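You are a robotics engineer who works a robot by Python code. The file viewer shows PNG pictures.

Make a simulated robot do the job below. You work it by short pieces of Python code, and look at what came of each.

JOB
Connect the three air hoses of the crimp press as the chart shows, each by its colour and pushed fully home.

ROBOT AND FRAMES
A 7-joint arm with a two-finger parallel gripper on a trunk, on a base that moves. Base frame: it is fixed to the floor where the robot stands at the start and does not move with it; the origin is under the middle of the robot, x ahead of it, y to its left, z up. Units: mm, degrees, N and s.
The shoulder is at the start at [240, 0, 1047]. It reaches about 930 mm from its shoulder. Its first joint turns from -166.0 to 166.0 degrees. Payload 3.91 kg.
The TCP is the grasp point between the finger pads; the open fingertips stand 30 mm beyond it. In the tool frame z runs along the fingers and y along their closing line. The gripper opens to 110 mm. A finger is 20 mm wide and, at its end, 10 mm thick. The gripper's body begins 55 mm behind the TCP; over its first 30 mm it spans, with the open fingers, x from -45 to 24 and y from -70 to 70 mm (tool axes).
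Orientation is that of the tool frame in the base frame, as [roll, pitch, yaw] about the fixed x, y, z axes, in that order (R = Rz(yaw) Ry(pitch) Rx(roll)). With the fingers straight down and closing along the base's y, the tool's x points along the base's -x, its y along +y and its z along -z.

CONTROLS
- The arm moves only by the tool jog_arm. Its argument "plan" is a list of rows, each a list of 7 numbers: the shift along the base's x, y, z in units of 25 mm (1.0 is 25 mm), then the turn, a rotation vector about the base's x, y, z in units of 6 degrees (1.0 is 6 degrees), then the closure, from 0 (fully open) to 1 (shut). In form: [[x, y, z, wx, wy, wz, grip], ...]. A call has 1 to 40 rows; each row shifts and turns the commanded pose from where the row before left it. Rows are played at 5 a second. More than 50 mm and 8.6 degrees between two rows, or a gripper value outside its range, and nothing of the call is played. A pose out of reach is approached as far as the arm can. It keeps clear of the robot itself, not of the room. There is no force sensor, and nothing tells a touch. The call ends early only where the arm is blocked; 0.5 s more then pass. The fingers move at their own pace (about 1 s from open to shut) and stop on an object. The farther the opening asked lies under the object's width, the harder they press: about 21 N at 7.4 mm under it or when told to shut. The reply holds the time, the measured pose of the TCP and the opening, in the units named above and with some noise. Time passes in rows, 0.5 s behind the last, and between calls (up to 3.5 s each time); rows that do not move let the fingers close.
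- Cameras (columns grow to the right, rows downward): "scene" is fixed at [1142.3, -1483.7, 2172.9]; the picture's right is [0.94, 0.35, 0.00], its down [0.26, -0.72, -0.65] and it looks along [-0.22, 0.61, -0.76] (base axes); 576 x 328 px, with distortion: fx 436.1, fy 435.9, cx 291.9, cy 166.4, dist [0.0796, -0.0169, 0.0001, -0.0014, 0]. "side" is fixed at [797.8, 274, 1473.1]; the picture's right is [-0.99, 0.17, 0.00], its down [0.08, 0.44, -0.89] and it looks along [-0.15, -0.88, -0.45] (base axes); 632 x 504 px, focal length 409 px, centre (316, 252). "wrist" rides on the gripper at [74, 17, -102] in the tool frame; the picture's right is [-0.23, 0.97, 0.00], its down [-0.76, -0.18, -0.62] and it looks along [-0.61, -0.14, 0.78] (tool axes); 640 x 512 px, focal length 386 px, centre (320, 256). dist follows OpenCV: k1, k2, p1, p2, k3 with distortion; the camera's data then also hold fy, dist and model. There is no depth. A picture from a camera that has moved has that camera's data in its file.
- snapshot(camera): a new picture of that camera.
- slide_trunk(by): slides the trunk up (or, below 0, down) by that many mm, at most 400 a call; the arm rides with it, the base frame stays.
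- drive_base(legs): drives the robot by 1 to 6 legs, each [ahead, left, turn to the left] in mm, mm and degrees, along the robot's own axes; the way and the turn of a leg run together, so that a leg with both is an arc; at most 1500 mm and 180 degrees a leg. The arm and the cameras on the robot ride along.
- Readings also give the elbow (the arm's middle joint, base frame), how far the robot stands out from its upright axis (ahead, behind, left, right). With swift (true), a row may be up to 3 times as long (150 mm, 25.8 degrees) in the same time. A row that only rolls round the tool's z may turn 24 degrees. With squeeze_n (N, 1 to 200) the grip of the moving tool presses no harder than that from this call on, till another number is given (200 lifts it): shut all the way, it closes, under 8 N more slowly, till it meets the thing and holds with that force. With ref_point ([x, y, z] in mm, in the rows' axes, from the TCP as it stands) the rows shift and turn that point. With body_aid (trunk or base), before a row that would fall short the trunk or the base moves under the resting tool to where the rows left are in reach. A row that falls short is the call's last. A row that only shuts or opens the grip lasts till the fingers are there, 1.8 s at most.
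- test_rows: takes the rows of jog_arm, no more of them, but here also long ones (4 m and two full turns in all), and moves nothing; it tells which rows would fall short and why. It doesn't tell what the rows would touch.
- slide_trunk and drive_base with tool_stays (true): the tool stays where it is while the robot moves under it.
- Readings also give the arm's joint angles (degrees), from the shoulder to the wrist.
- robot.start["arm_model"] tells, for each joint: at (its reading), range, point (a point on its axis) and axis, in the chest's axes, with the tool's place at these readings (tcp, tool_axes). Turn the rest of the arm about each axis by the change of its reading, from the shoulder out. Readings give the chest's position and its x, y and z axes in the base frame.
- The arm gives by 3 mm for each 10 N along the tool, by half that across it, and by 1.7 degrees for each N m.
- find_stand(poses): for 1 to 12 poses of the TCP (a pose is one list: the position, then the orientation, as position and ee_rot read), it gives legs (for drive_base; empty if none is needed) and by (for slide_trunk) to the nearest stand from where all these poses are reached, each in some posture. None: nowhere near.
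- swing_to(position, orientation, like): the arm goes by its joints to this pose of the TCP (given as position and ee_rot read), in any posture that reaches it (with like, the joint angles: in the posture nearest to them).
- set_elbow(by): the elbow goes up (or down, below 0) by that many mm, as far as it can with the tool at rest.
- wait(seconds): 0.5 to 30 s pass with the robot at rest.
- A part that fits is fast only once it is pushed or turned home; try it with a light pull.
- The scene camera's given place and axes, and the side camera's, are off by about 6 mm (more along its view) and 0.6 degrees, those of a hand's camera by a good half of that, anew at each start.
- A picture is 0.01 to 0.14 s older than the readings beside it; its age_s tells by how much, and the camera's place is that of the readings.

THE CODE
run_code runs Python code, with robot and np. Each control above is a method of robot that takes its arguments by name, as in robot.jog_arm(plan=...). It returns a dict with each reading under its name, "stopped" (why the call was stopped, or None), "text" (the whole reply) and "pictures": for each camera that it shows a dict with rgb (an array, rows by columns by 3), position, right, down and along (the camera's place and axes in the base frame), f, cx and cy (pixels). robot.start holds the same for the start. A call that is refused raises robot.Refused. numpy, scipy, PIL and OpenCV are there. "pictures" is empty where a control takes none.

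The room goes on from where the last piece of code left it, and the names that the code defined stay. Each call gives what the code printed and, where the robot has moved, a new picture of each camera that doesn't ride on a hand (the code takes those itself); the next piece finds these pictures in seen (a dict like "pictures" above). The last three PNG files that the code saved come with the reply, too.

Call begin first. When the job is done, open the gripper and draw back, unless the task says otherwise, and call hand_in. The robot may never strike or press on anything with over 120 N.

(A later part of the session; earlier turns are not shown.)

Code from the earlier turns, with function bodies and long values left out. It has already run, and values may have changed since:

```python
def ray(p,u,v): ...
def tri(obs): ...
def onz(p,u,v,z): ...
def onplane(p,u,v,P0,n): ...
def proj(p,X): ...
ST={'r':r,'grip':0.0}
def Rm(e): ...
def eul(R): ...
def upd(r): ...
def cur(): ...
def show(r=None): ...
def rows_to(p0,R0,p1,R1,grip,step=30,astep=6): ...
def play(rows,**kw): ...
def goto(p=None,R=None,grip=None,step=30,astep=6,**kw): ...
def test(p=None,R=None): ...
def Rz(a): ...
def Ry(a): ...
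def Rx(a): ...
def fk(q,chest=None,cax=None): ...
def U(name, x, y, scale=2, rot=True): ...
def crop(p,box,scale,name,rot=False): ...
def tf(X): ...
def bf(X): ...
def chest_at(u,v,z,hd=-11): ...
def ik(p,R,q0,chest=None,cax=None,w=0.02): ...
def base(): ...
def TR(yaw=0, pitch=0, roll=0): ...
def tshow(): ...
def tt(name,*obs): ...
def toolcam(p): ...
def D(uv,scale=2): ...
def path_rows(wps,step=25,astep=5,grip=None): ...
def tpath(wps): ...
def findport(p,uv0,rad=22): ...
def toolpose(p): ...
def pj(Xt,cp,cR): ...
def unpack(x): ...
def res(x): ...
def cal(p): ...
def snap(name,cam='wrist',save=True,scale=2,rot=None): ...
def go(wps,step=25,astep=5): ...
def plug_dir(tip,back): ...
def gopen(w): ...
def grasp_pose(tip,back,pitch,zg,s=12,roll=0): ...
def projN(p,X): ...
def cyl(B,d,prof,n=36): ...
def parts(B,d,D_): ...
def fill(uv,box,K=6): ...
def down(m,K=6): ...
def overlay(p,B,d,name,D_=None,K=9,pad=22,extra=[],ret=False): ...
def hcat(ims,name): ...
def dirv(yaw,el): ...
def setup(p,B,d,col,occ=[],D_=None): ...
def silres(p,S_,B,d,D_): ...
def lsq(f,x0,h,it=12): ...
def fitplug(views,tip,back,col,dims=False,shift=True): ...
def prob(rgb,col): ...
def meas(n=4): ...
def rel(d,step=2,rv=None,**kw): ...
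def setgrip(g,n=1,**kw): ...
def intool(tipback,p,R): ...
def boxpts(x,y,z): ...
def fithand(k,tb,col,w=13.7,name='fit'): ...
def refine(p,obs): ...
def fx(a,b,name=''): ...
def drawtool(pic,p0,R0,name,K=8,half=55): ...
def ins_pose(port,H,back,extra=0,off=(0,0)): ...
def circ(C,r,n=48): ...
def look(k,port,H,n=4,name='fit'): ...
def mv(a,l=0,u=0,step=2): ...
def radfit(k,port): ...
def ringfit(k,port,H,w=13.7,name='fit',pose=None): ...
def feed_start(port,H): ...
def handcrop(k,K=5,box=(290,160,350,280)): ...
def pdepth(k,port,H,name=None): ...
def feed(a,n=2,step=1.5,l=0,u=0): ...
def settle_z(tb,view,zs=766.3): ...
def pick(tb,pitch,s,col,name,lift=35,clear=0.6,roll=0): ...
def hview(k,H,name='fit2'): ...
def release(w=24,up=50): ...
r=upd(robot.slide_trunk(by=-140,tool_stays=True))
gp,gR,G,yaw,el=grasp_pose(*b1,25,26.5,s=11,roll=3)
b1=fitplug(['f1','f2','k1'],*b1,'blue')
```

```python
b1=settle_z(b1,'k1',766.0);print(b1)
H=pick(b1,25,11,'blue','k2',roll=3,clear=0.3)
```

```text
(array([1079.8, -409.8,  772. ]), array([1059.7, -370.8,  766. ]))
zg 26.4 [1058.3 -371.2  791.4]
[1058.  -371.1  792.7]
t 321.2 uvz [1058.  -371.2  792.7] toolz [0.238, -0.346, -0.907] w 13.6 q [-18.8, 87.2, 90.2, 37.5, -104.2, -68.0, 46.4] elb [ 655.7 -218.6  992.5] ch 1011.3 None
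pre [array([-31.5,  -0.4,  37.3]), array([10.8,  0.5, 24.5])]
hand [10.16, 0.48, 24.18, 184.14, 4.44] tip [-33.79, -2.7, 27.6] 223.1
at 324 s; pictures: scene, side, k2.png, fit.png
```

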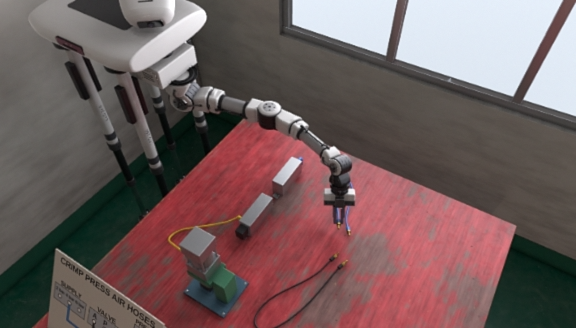

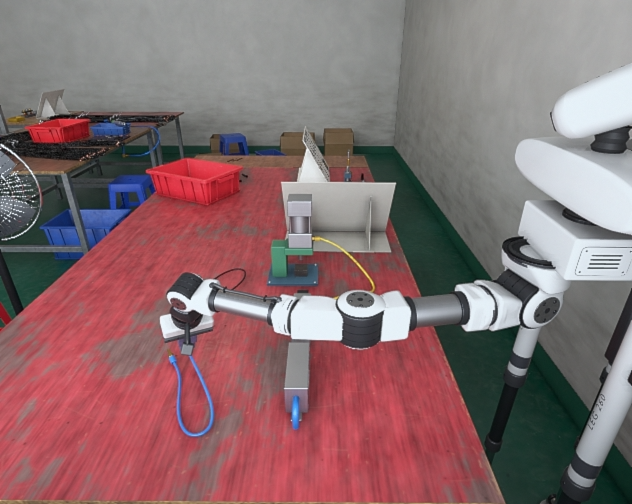

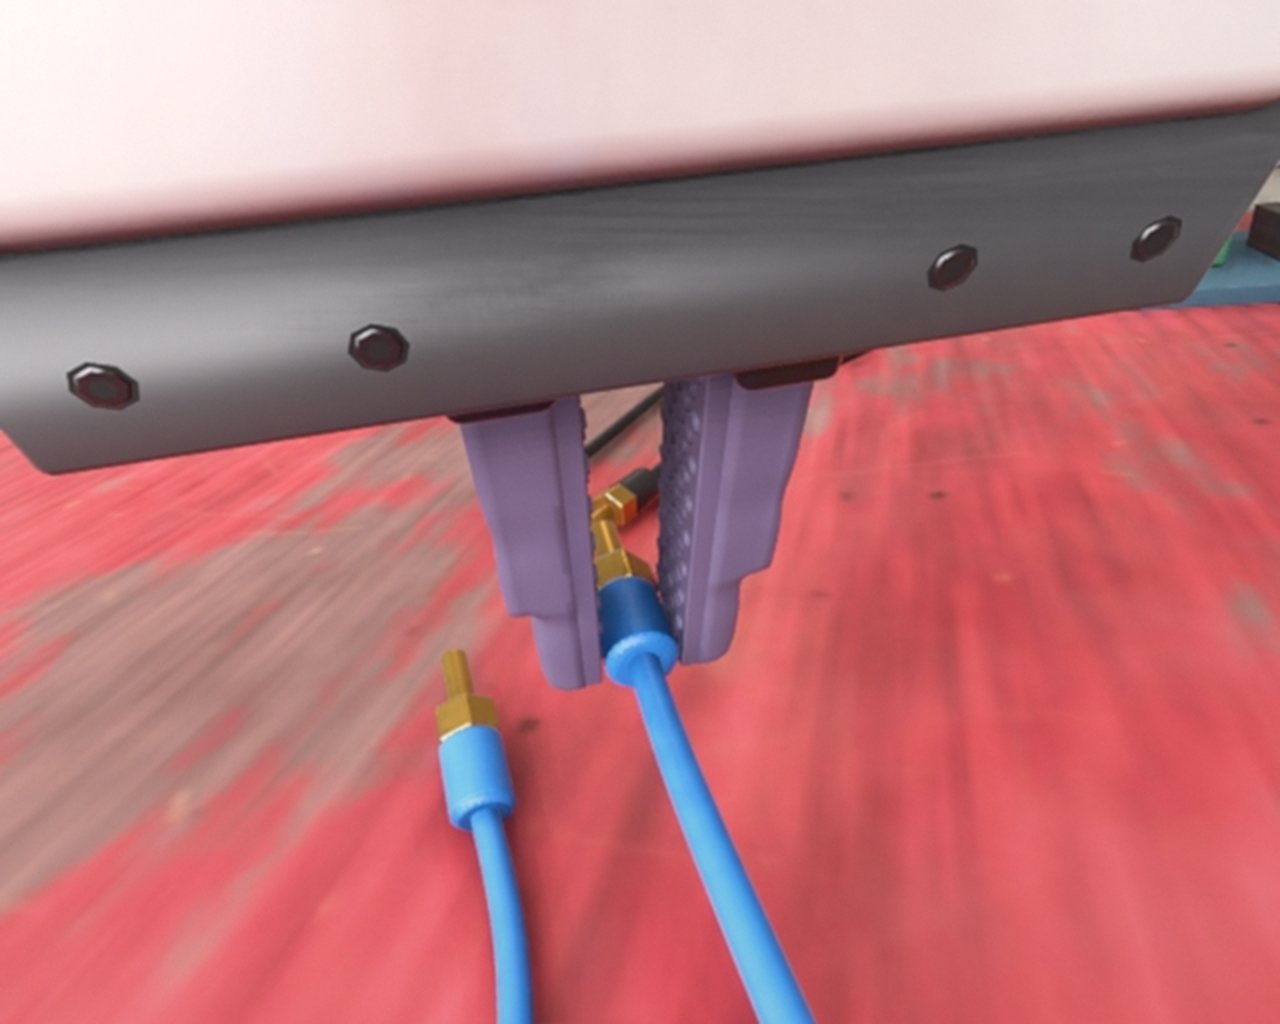

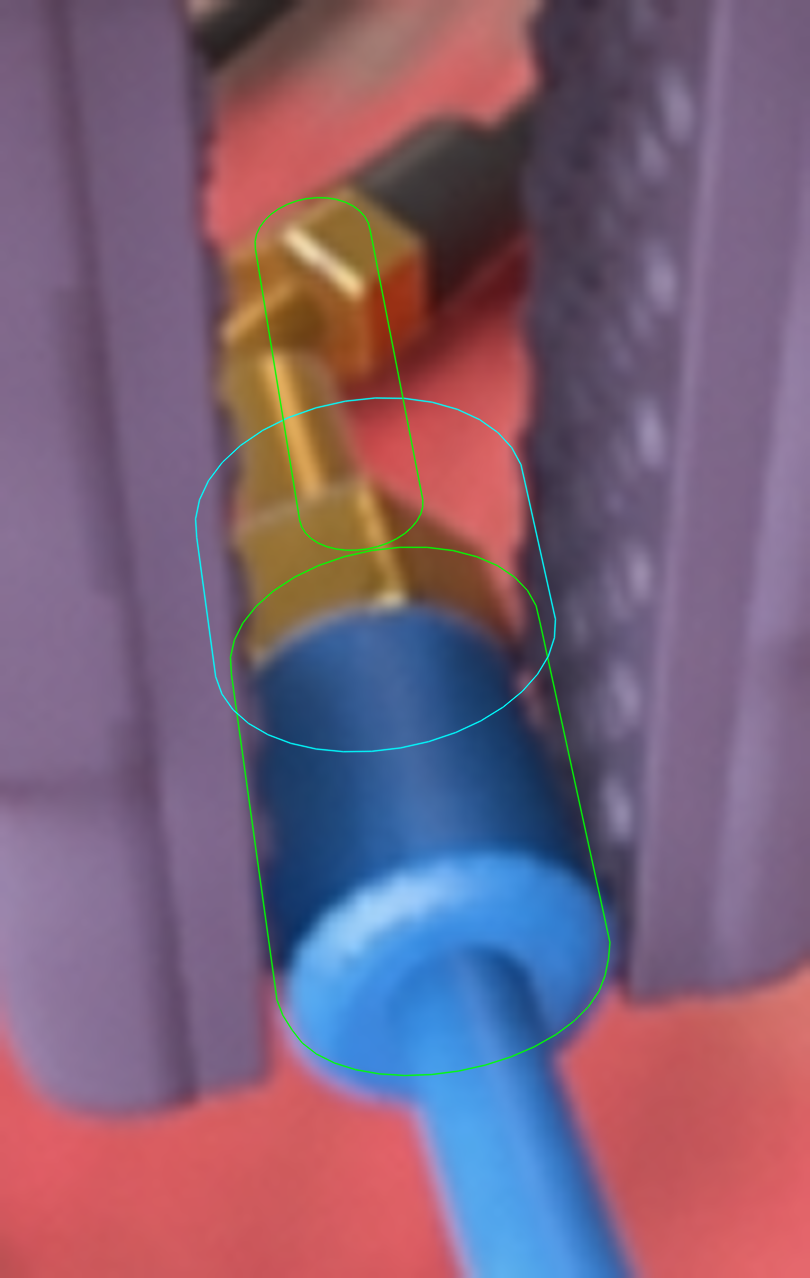

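```python
H0=[np.array([-31.5,0.2,37.3]),np.array([10.8,0.2,24.5])]
go([(bf([1010,-350,880]),TR(-60,25))],step=10);meas(2);snap('k3',save=False);H=fithand('k3',H0,'blue')
r=upd(robot.slide_trunk(by=130));tshow()
go([(bf([950,-310,1150]),TR(-45,25)),(bf([910,-300,1370]),TR(-20,30))],step=15);upd(robot.wait(seconds=1))
```

```text
2 every row is in reach
t 325.7 uvz [1009.5 -347.9  878.3] toolz [0.209, -0.365, -0.907] w 13.6 q [-31.4, 92.7, 86.4, 58.2, -104.3, -73.6, 34.8] elb [ 629.9 -140.2 1037.7] ch 1017.3 None
hand [9.61, 0.09, 23.89, 179.78, 18.71] tip [-32.26, 0.25, 38.07] 154.6
t 328.5 uvz [1010.8 -349.  1008.8] toolz [0.209, -0.365, -0.907] w 13.6 q [-31.3, 92.8, 87.1, 58.1, -104.8, -73.1, 34.9] elb [ 630.  -147.6 1165.6] ch 1150.6 None
9 every row is in reach
t 334.3 uvz [ 910.  -300.3 1371.9] toolz [0.472, -0.174, -0.864] w 13.6 q [-40.2, 117.3, 61.1, 64.3, -98.1, -96.7, -13.6] elb [ 566.5 -121.4 1329.7] ch 1149.6 None
at 336 s; pictures: scene, side, fit.png
```

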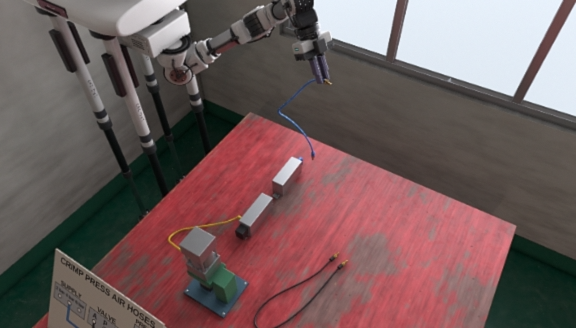

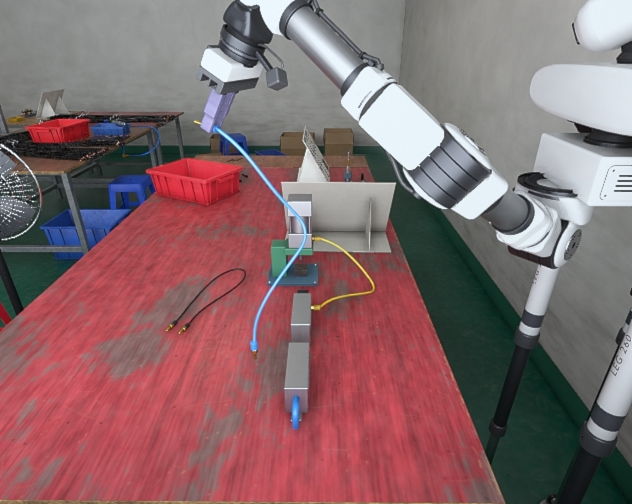

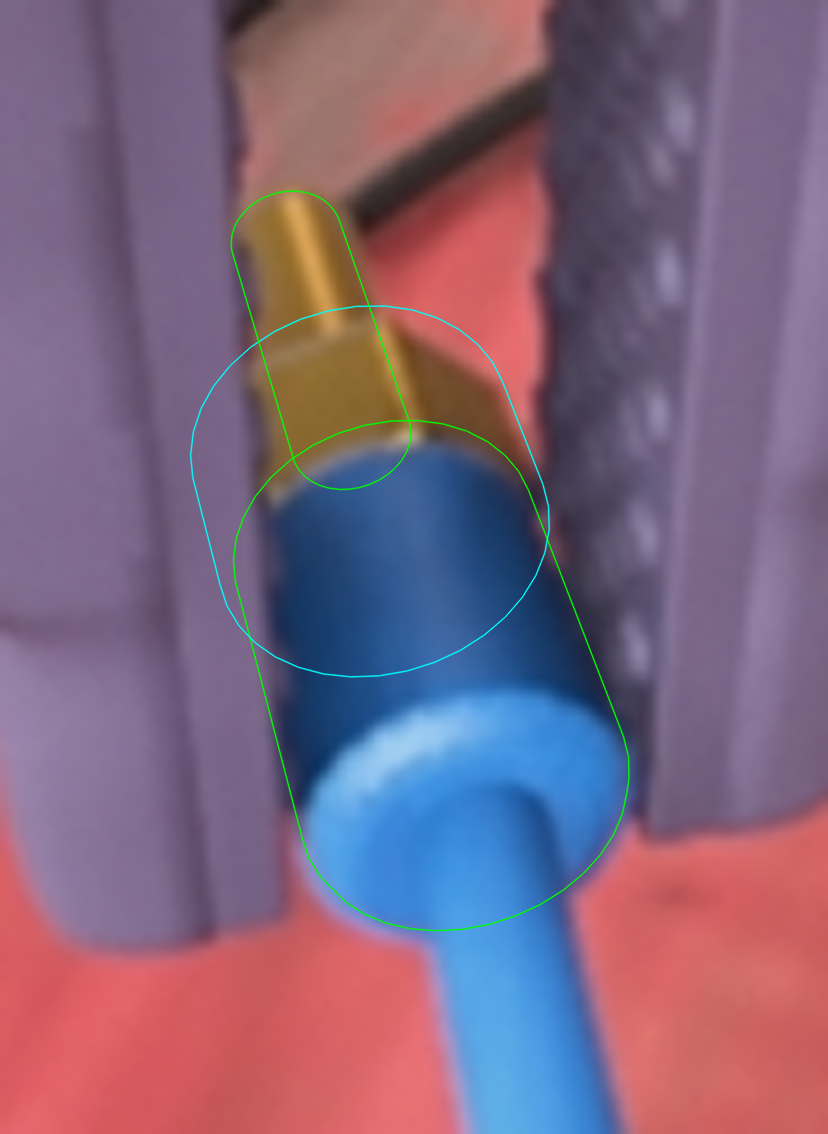

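```python
H[1]=H[1]+[0.35,0.05,0.28]
a=fx((313,158),(254,356),'plug2');off=a-tf(cur()[0]);print(off)
off=Rz(20)@off;print(off)
if a[2]>850:
    go([(bf([760,-330,1370]),TR(0,30))],step=10);upd(robot.wait(seconds=1))
```

```text
plug2 [ 865.6 -234.1  901.2] [3.3 3.3]
[ -44.7   66.  -471.2]
[ -64.5   46.8 -471.2]
4 every row is in reach
t 340.2 uvz [ 760.3 -329.4 1367.7] toolz [0.498, 0.003, -0.867] w 13.6 q [-55.5, 120.8, 50.5, 96.6, -103.4, -103.0, -53.1] elb [ 497.8  -72.7 1350.3] ch 1149.1 None
at 342 s; pictures: scene, side
```

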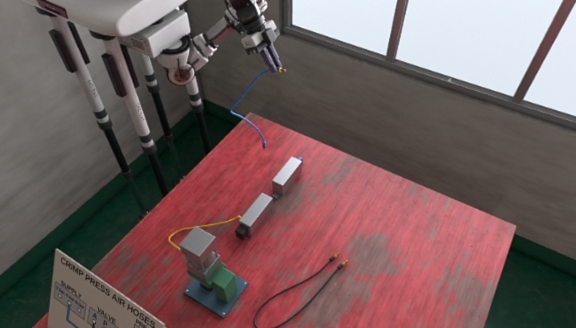

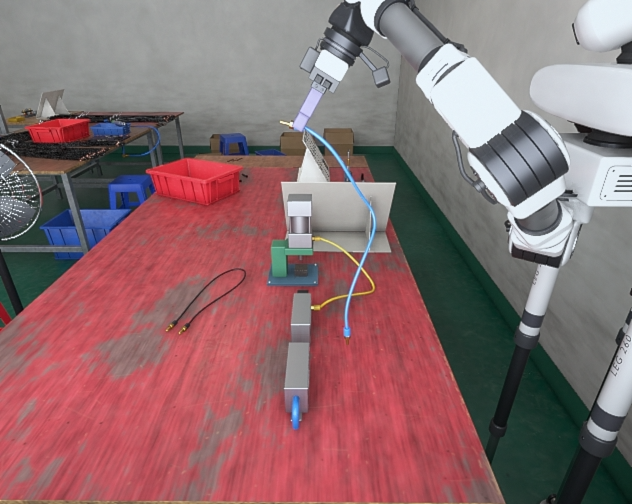

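```python
fx((264,147),(347,338),'plug2')
go([(bf([735,-335,1230]),TR(0,28)),(bf([700,-380,1080]),TR(0,24)),(bf([680,-470,920]),TR(0,19))],step=10)
meas(2);snap('k4',scale=1);hview('k4',H)
```

```text
plug2 [ 672.5 -290.4  904.4] [2.1 2.1]
13 every row is in reach
t 355.1 uvz [ 681.1 -469.6  922.1] toolz [0.326, 0.001, -0.946] w 13.6 q [-36.9, 95.7, 98.5, 132.8, -69.3, -82.3, -98.4] elb [ 614.  -114.3 1177.2] ch 1148.9 None
at 356 s; pictures: scene, side, k4.png, fit2.png
```

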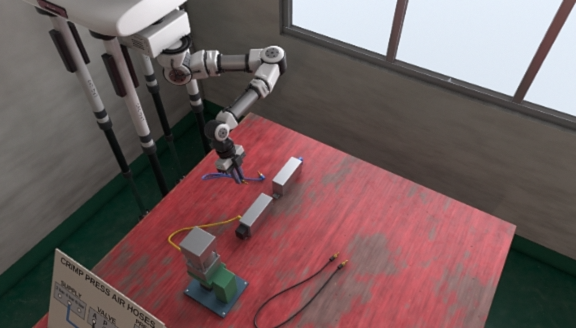

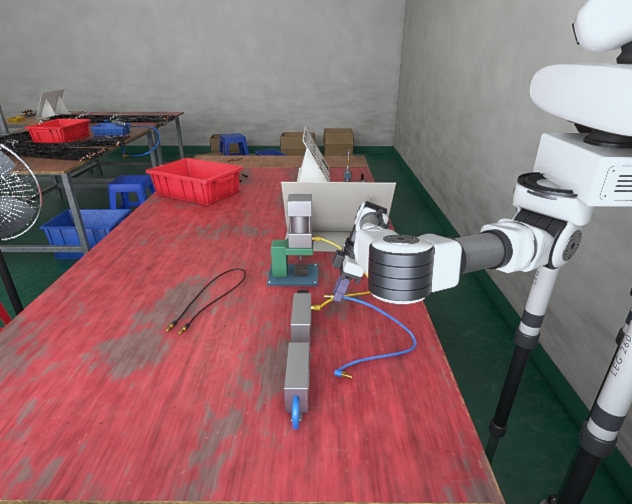

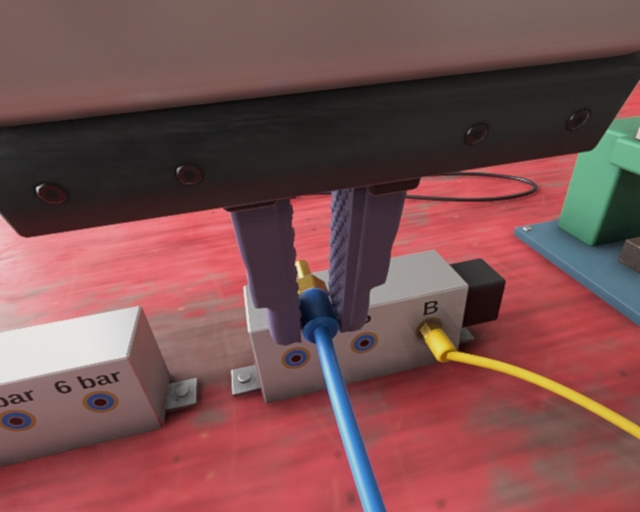

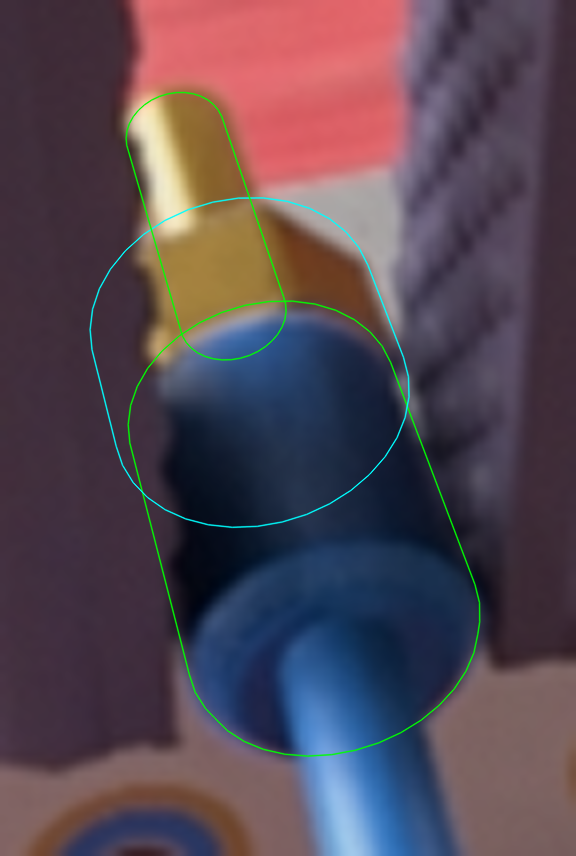

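```python
go([(bf([700,-380,1100]),TR(0,24)),(bf([780,-335,1290]),TR(0,28))],step=12);upd(robot.wait(seconds=1.5))
go([(bf([780,-335,1232]),TR(0,28))],step=6);upd(robot.wait(seconds=0.5))
sd=snap('s1','side',save=False);crop(sd,(280,280,440,430),5,'z1')
go([(bf([720,-345,1190]),TR(0,28))],step=6)
sd=snap('s1','side',save=False);crop(sd,(280,280,440,430),5,'z2')
```

```text
10 every row is in reach
t 363.0 uvz [ 778.9 -334.4 1290.6] toolz [0.465, 0.001, -0.885] w 13.6 q [-55.3, 115.3, 57.1, 104.0, -100.3, -97.9, -56.6] elb [ 508.1  -58.6 1320.4] ch 1147.9 None
2 every row is in reach
t 367.1 uvz [ 778.6 -334.8 1233.9] toolz [0.477, -0.001, -0.879] w 13.6 q [-57.1, 110.8, 61.0, 112.1, -95.8, -93.3, -60.5] elb [ 508.6  -39.8 1292.2] ch 1149.6 None
2 every row is in reach
t 370.8 uvz [ 721.6 -346.4 1189.2] toolz [0.465, -0.003, -0.885] w 13.6 q [-61.0, 108.2, 60.1, 125.6, -96.4, -92.6, -69.5] elb [ 496.4  -21.1 1277.6] ch 1150.0 None
at 371 s; pictures: scene, side, z1.png, z2.png
```

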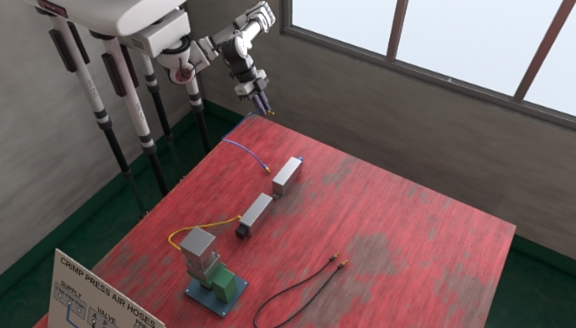

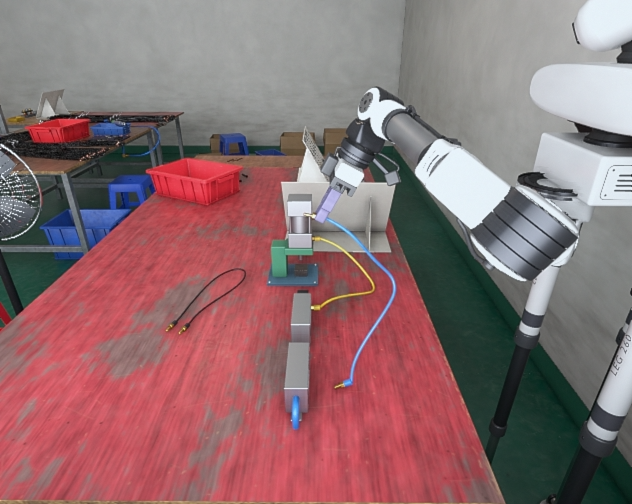

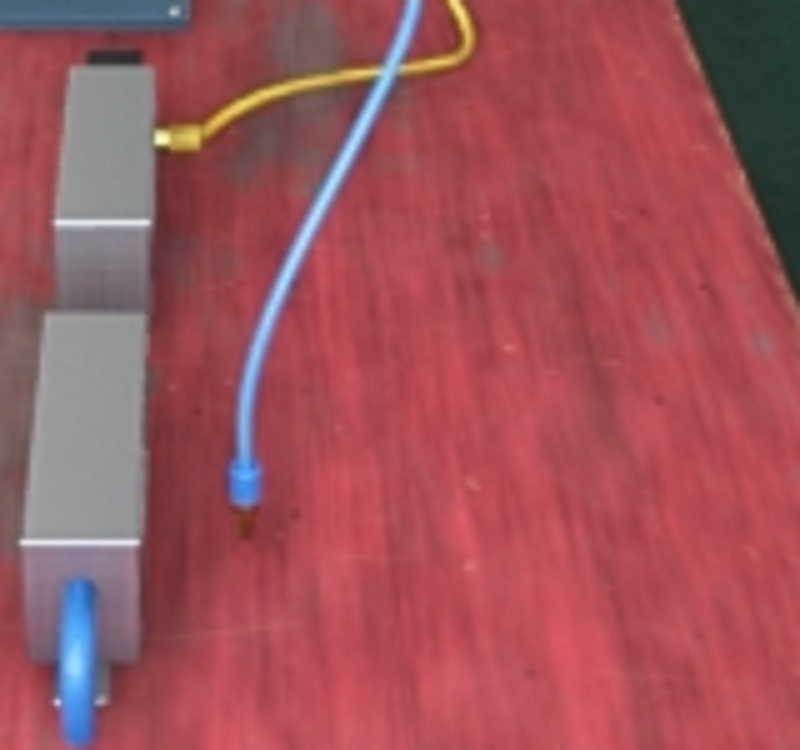

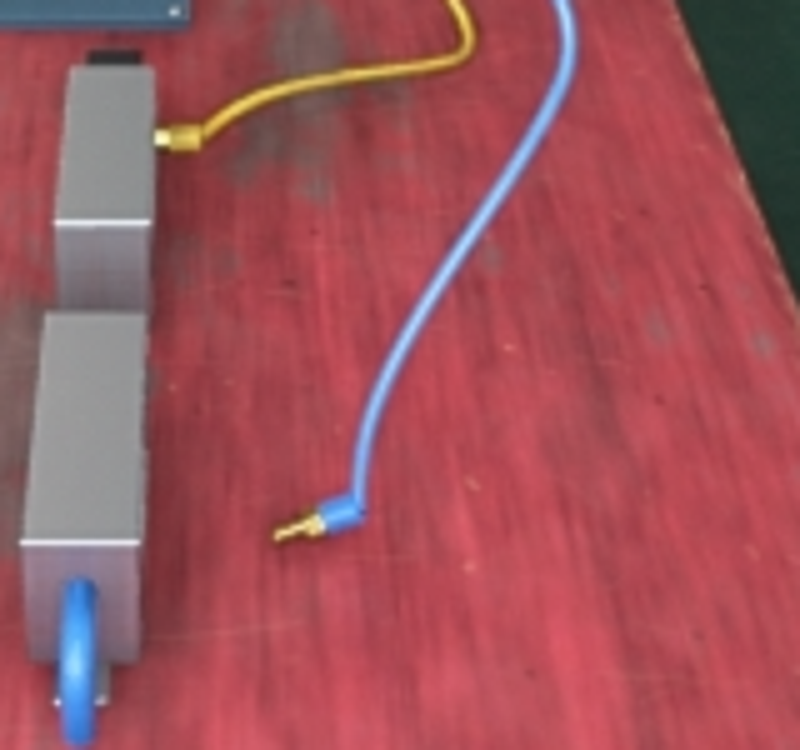

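```python
pp,R=ins_pose('P',H,50)
go([(bf([680,-400,1050]),TR(0,24)),(pp+[0,0,70],R),(pp,R)],step=10);meas(2)
pp,R=ins_pose('P',H,16,off=(2,-1));goto(pp,R,step=5);tshow()
e=look('l1','P',H,n=2)
```

```text
11 every row is in reach
t 381.6 uvz [ 665.6 -511.1  827. ] toolz [0.317, 0.003, -0.948] w 13.6 q [-26.6, 89.4, 110.8, 127.1, -58.3, -78.8, -107.2] elb [ 642.1 -170.5 1128.7] ch 1144.1 None
t 384.1 uvz [ 701.9 -511.8  825.5] toolz [0.316, 0.003, -0.949] w 13.6 q [-26.8, 90.9, 109.6, 122.2, -61.2, -76.1, -102.1] elb [ 640.1 -167.1 1128.7] ch 1136.4 None
port seen off [-0.03, 1.48] | port-tip: ahead 15.11 left 0.33 up 1.35 | plug yaw 0.7 el 0.2 cost 0.45
at 385 s; pictures: scene, side, fit.png
```

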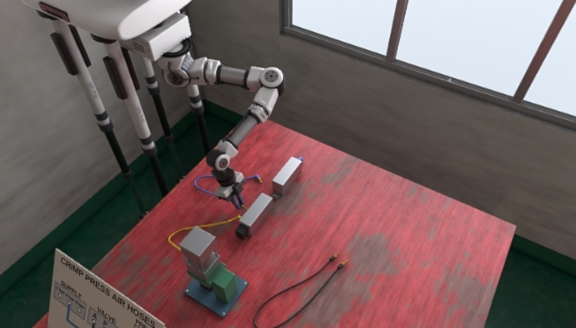

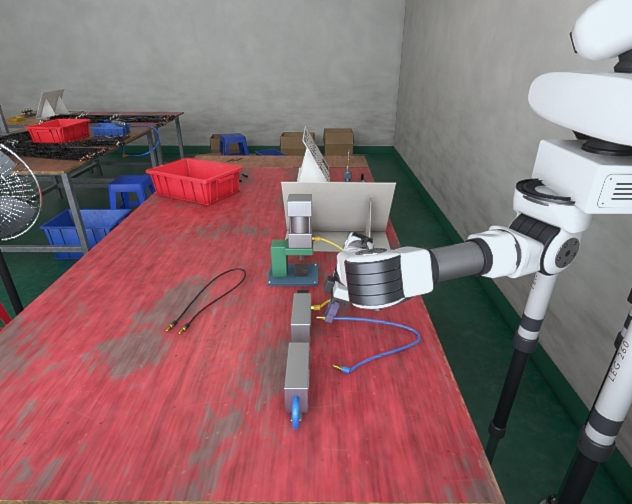

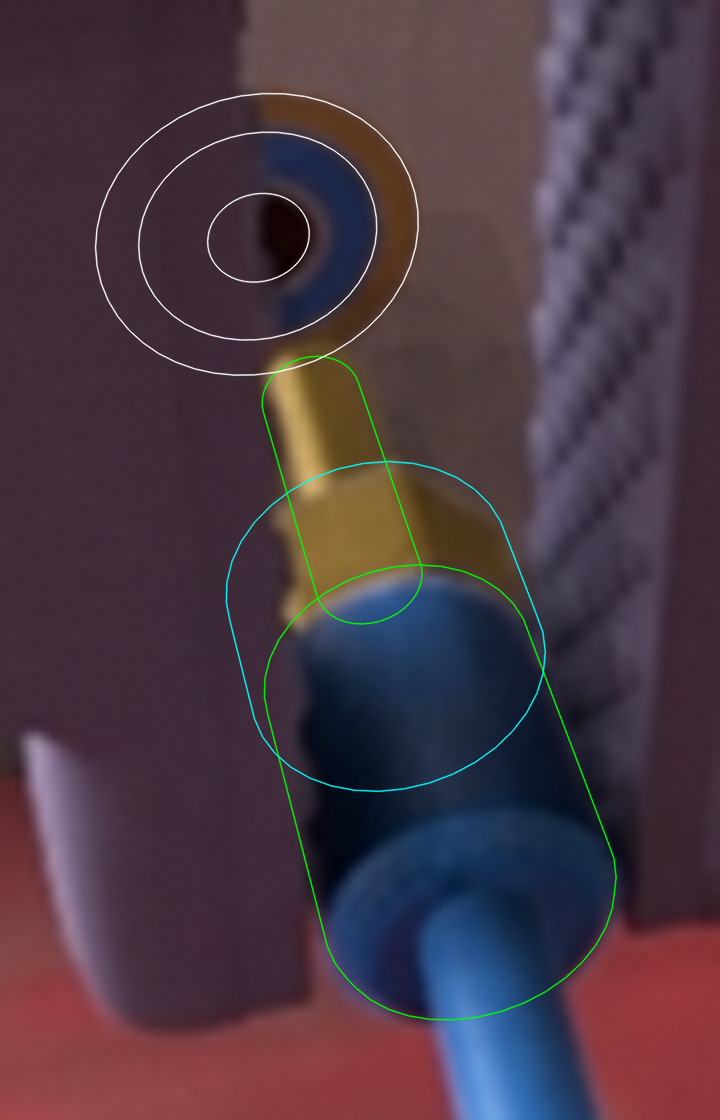

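```python
H[0]=H[0]+[-0.1,0.05,-0.15]
mv(e[0]-4.5,e[1],e[2]-0.2,step=3)
e=look('l2','P',H,n=2)
mv(0,e[1],e[2]*0.7)
feed_start('P',H)
for a in (4,3,3):
    dp,lag=feed(a)
    if lag>3.2: break
```

```text
port seen off [0.9, -0.31] | port-tip: ahead 4.42 left -0.33 up 0.49 | plug yaw 0.8 el 0.4 cost 1.04
cmd 4.0 depth -0.8 (pic -0.3, lat -1.2) lag 0.7 left -0.0 up 1.3 rot [0.0, 0.0, -0.0] w 13.6
cmd 7.0 depth 1.3 (pic 2.3, lat -1.2) lag 1.6 left -0.2 up -0.6 rot [0.05, 0.15, 0.22] w 13.6
cmd 10.0 depth 3.6 (pic 3.3, lat -0.6) lag 2.3 left -0.1 up -1.1 rot [-0.0, 0.3, 0.2] w 13.6
at 393 s; pictures: scene, side, fit.png, feed.png
```

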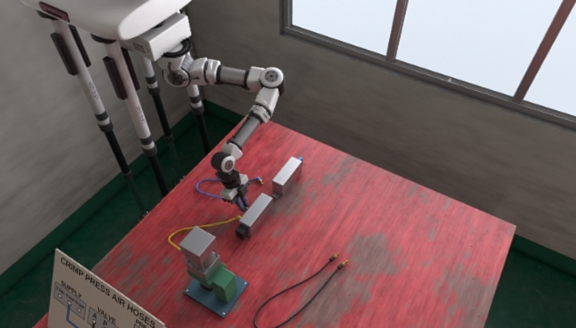

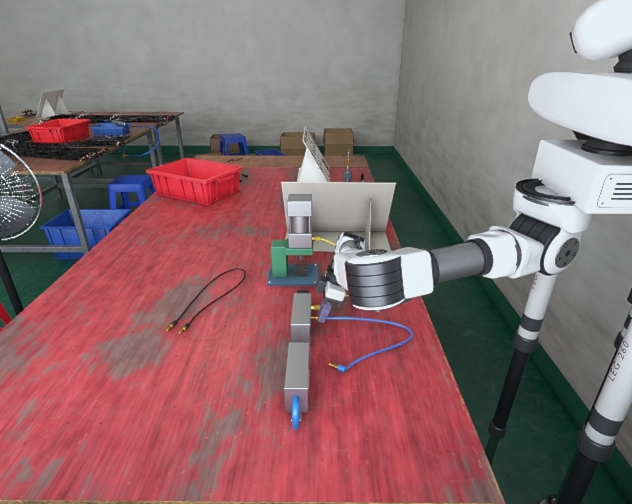

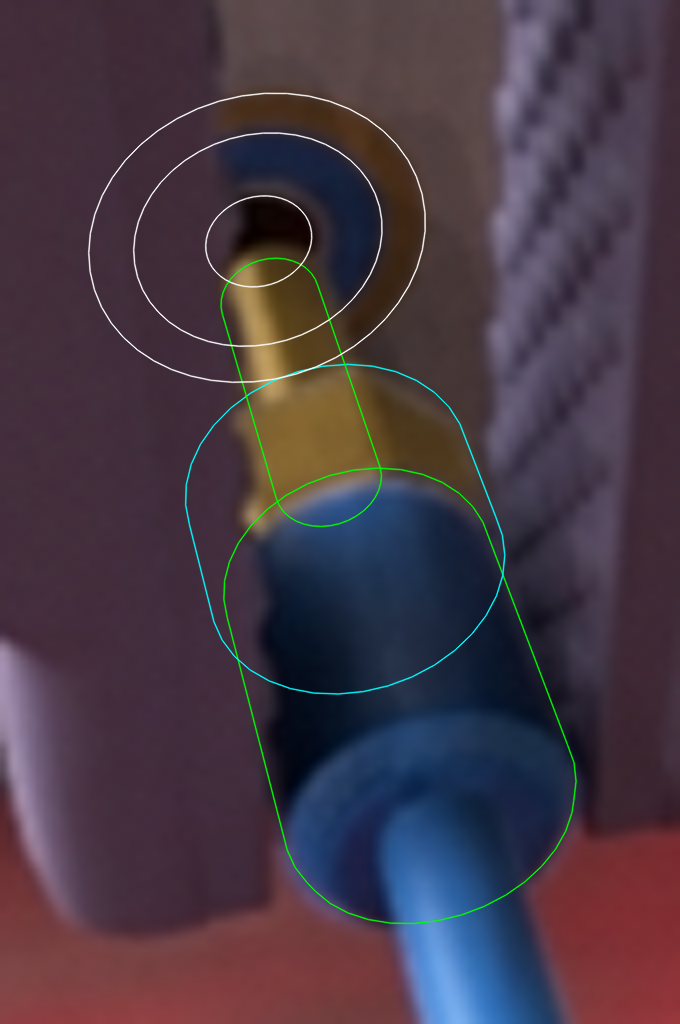

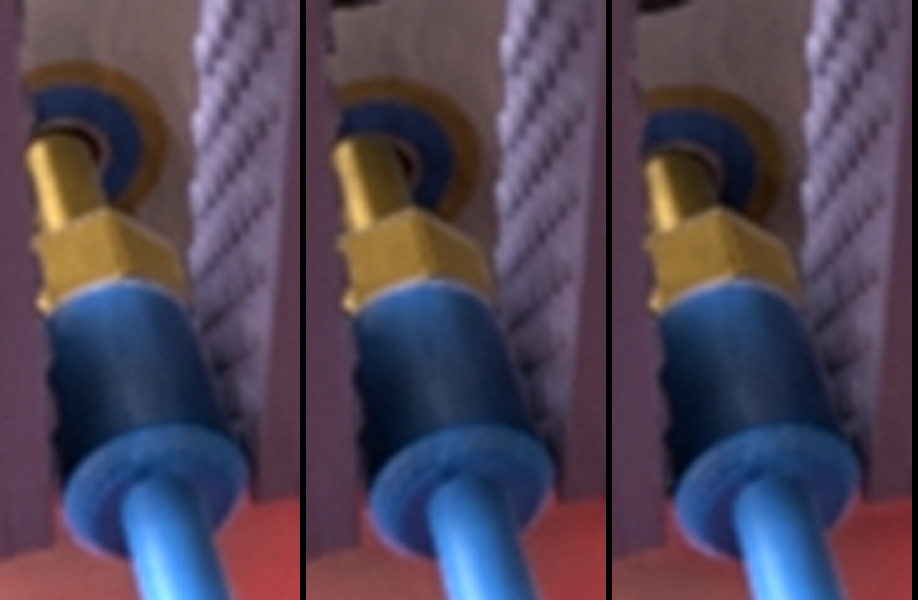

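```python
feed(3,l=-0.7)
for a in (4,3,3,2,2,1.5):
    dp,lag=feed(a)
    if lag>8: break
```

```text
cmd 13.0 depth 5.4 (pic 4.7, lat -0.4) lag 3.5 left 0.1 up -1.1 rot [0.14, 0.4, 0.4] w 13.6
cmd 17.0 depth 9.4 (pic 9.2, lat -0.4) lag 3.5 left -0.3 up 0.6 rot [0.13, 0.6, 0.5] w 13.6
cmd 20.0 depth 11.9 (pic 10.7, lat -0.4) lag 4.0 left -0.5 up -0.2 rot [0.13, 0.7, 0.45] w 13.6
cmd 23.0 depth 13.5 (pic 12.3, lat -0.4) lag 5.4 left 0.0 up -1.5 rot [0.09, 0.8, 0.23] w 13.6
cmd 25.0 depth 13.8 (pic 11.1, lat -2.9) lag 7.1 left -0.0 up -1.5 rot [0.23, 0.95, 0.38] w 13.6
cmd 27.0 depth 14.1 (pic 13.6, lat -0.3) lag 8.8 left -0.2 up -0.6 rot [0.27, 1.1, 0.29] w 13.6
at 401 s; pictures: scene, side, feed.png
```

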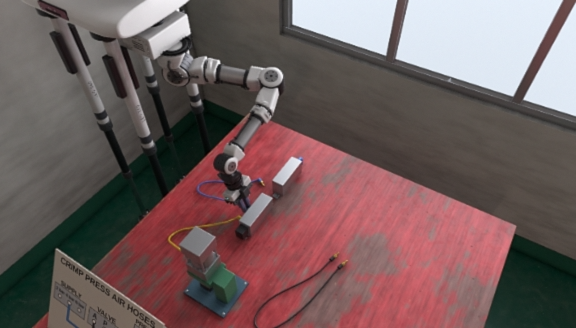

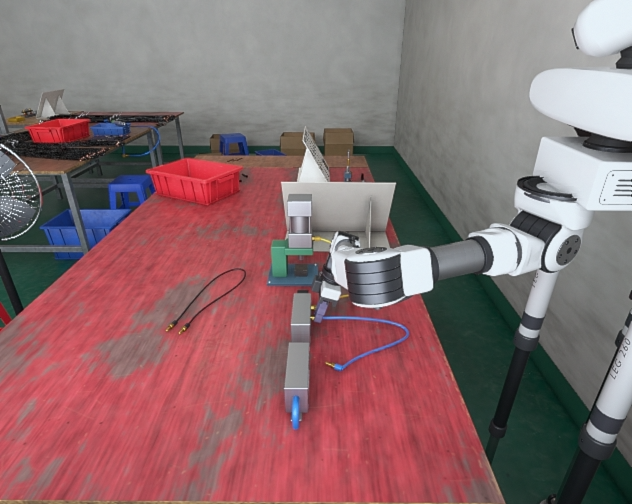

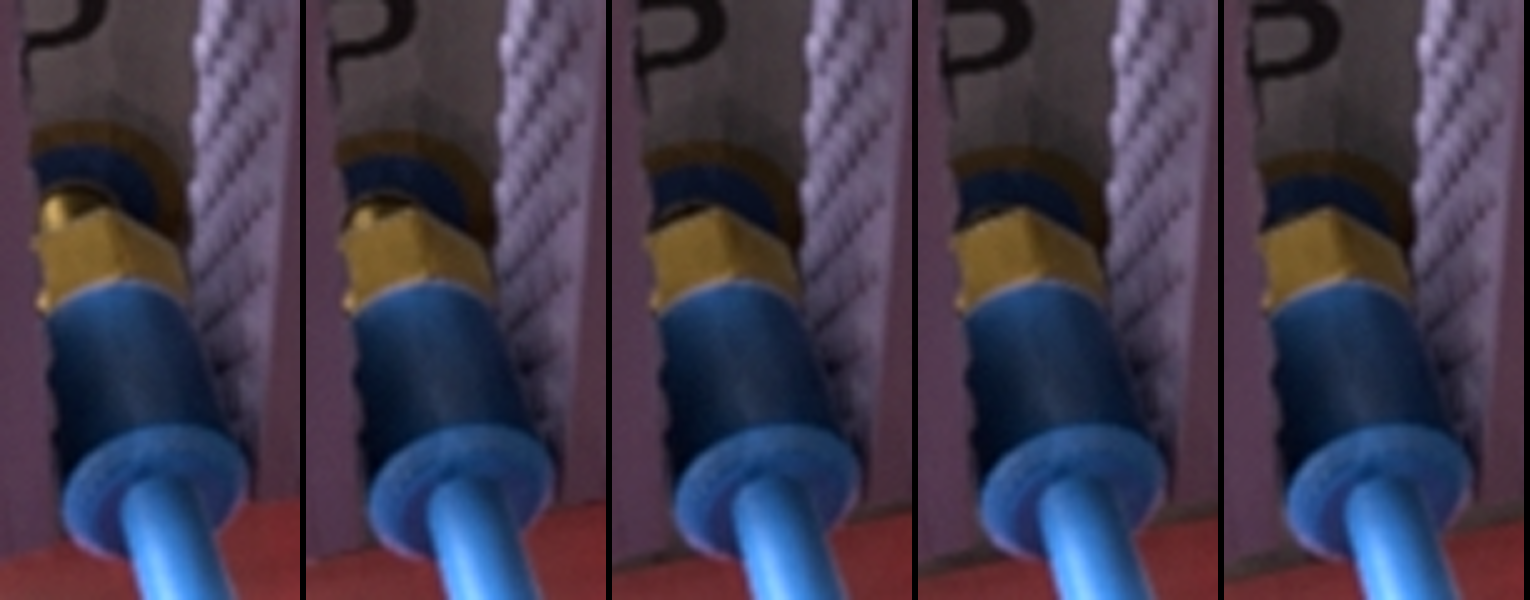

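```python
for a in (1.2,1.2,1.2):
    dp,lag=feed(a)
    if lag>10: break
```

```text
cmd 28.2 depth 18.0 (pic 16.6, lat -0.2) lag 6.0 left 0.1 up -0.2 rot [0.13, 0.9, 0.25] w 13.6
cmd 29.4 depth 17.6 (pic 15.3, lat -2.3) lag 7.7 left -0.3 up 0.5 rot [0.18, 1.0, 0.36] w 13.6
cmd 30.6 depth 17.6 (pic 15.5, lat -2.4) lag 8.9 left -0.2 up 0.5 rot [0.18, 1.1, 0.36] w 13.6
at 404 s; pictures: scene, side, feed.png
```

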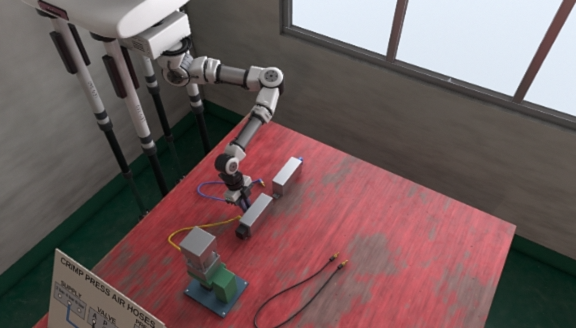

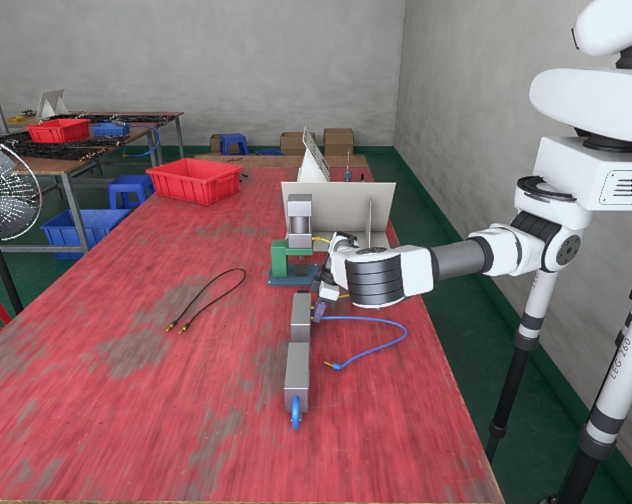

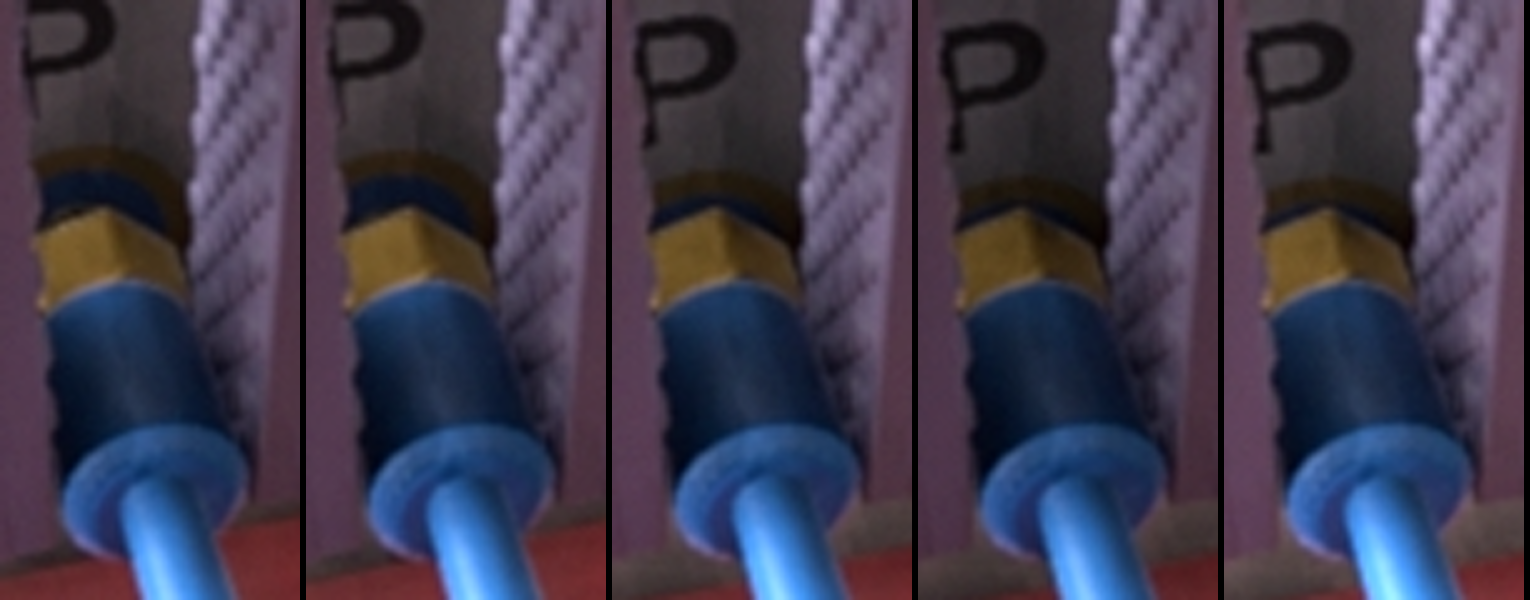

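```python
for a in (1.0,-8.5,-4,9,-5.5):
    dp,lag=feed(a,step=2.5)
```

```text
cmd 31.6 depth 17.6 (pic 15.6, lat -2.3) lag 9.8 left -0.3 up 0.5 rot [0.22, 1.25, 0.28] w 13.6
cmd 23.1 depth 17.6 (pic 18.0, lat -0.3) lag 1.3 left -0.2 up 0.9 rot [0.19, 0.35, 0.36] w 13.6
cmd 19.1 depth 17.8 (pic 17.8, lat -0.3) lag -2.9 left -0.3 up 0.2 rot [0.05, -0.45, 0.52] w 13.6
cmd 28.1 depth 17.9 (pic 18.2, lat -0.3) lag 6.0 left -0.6 up -0.0 rot [0.09, 0.55, 0.38] w 13.6
cmd 22.6 depth 18.1 (pic 18.0, lat -0.2) lag 0.4 left -0.7 up -0.0 rot [0.19, 0.05, 0.51] w 13.6
at 410 s; pictures: scene, side, feed.png
```

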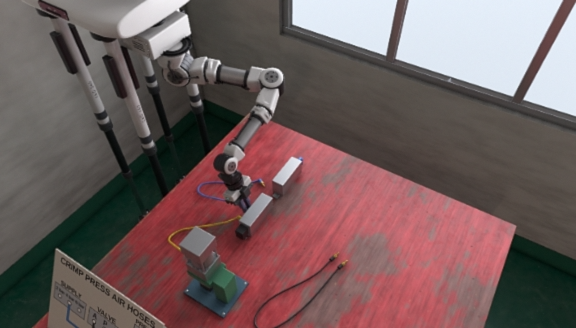

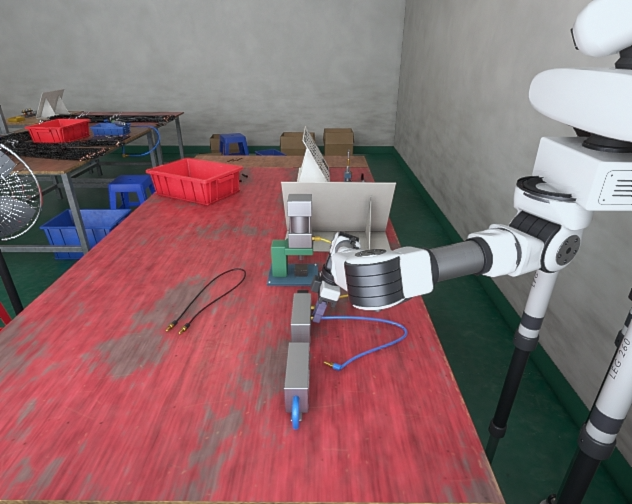

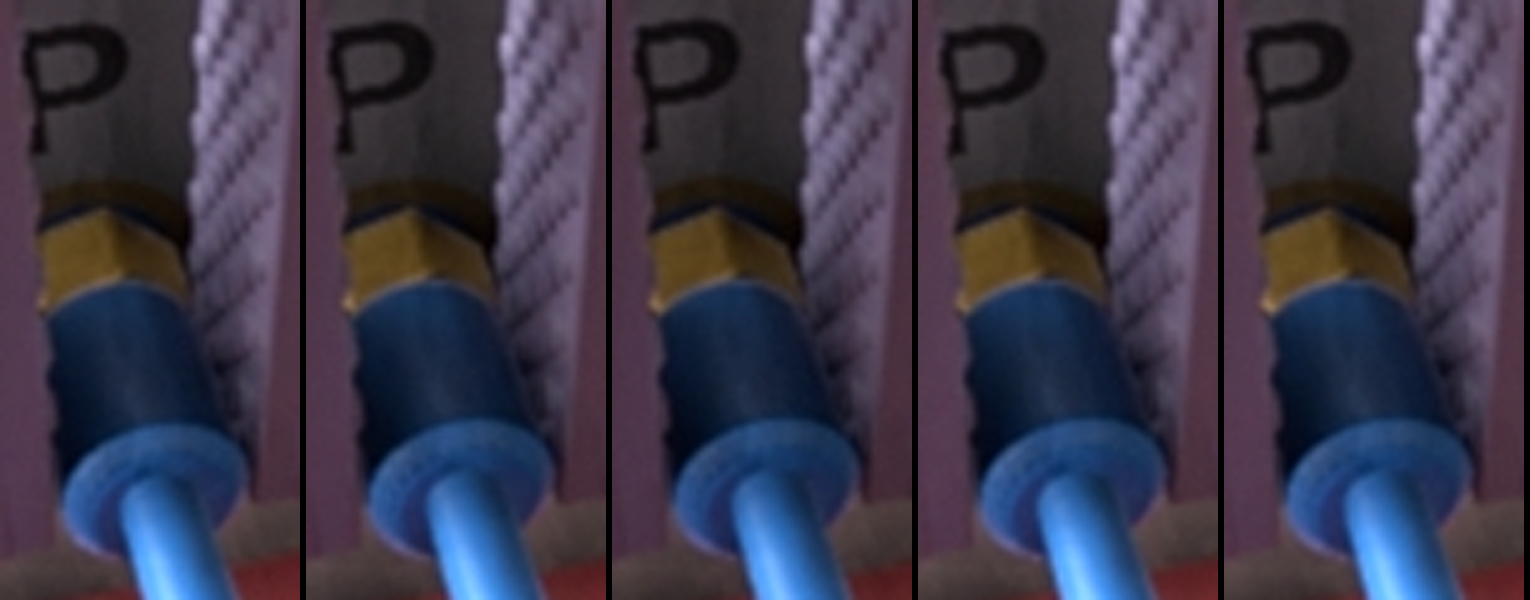

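```python
release();ST['grip']=gopen(34)
go([(bf([700,-420,900]),TR(25,5))],step=15);meas(2);p=snap('m1')
```

```text
t 412.4 uvz [ 713.6 -511.   872.2] toolz [0.316, 0.004, -0.949] w 24.0 q [-28.2, 92.4, 104.4, 122.0, -65.6, -78.7, -98.6] elb [ 636.1 -162.2 1153. ] ch 1147.5 None
4 every row is in reach
t 414.3 uvz [ 699.  -420.8  902.3] toolz [0.079, 0.037, -0.996] w 33.7 q [-42.9, 90.5, 99.1, 123.6, -80.5, -83.5, -106.5] elb [ 590.9  -79.3 1159.4] ch 1160.7 None
at 415 s; pictures: scene, side, m1.png
```

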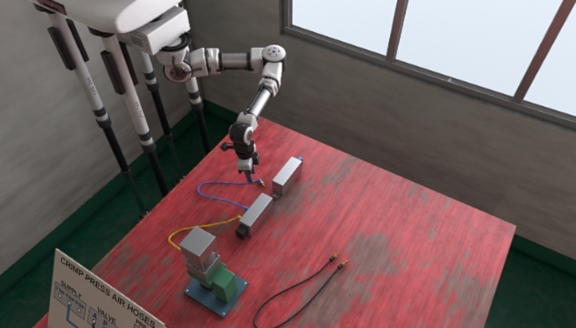

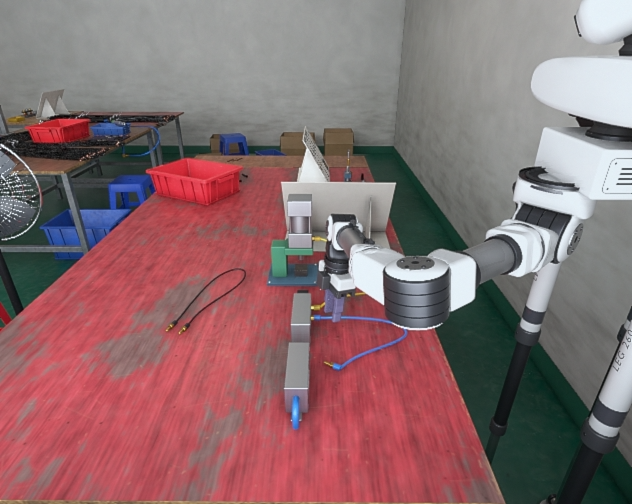

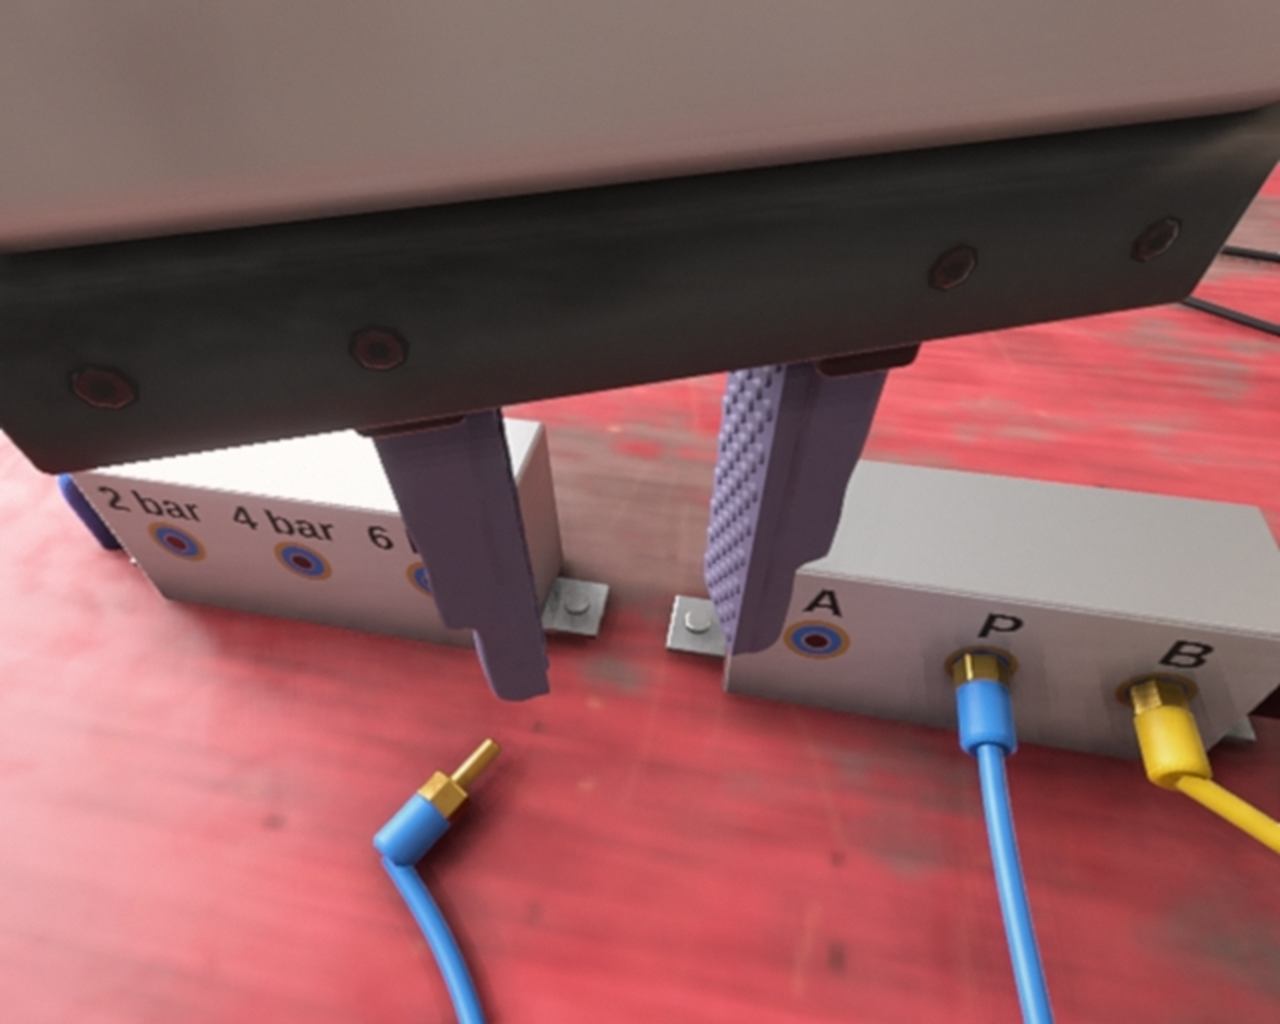

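```python
a=tf(onz(*U('m1',494,745),767));b=tf(onz(*U('m1',390,853),766.3));print(a,b,plug_dir(a,b),np.linalg.norm(a-b))
gp,gR,G,yaw,el=grasp_pose(a,b,18,26,s=11);ST['grip']=gopen(30)
go([(gp+[0,0,80],gR),(gp+[0,0,40],gR)],step=12);meas(2);p=snap('m2')
b2=fitplug(['m1','m2'],a,b,'blue');print(b2,plug_dir(*b2))
```

```text
[ 720.4 -367.4  767. ] [ 682.3 -348.6  766.3] (array([ 0.9, -0.4,  0. ]), np.float64(-26.182221957835523), np.float64(0.9445277300751553)) 42.46446241404656
8 every row is in reach
t 418.1 uvz [ 686.5 -349.6  829.6] toolz [0.274, -0.132, -0.953] w 29.9 q [-61.0, 87.6, 115.2, 132.1, -55.8, -62.3, -54.3] elb [ 505.1   -4.7 1138.5] ch 1171.1 None
fit [681.31, -348.02, 765.17, -25.08, 1.91, 44.2, 6.9, 2.85, 0.21, 0.43, -0.17, -0.03] 277.7891279671055
(array([ 721.3, -366.7,  766.6]), array([ 681.3, -348. ,  765.2])) (array([ 0.9, -0.4,  0. ]), np.float64(-25.080123401907112), np.float64(1.9104809764955164))
at 419 s; pictures: scene, side, m2.png, fit.png
```

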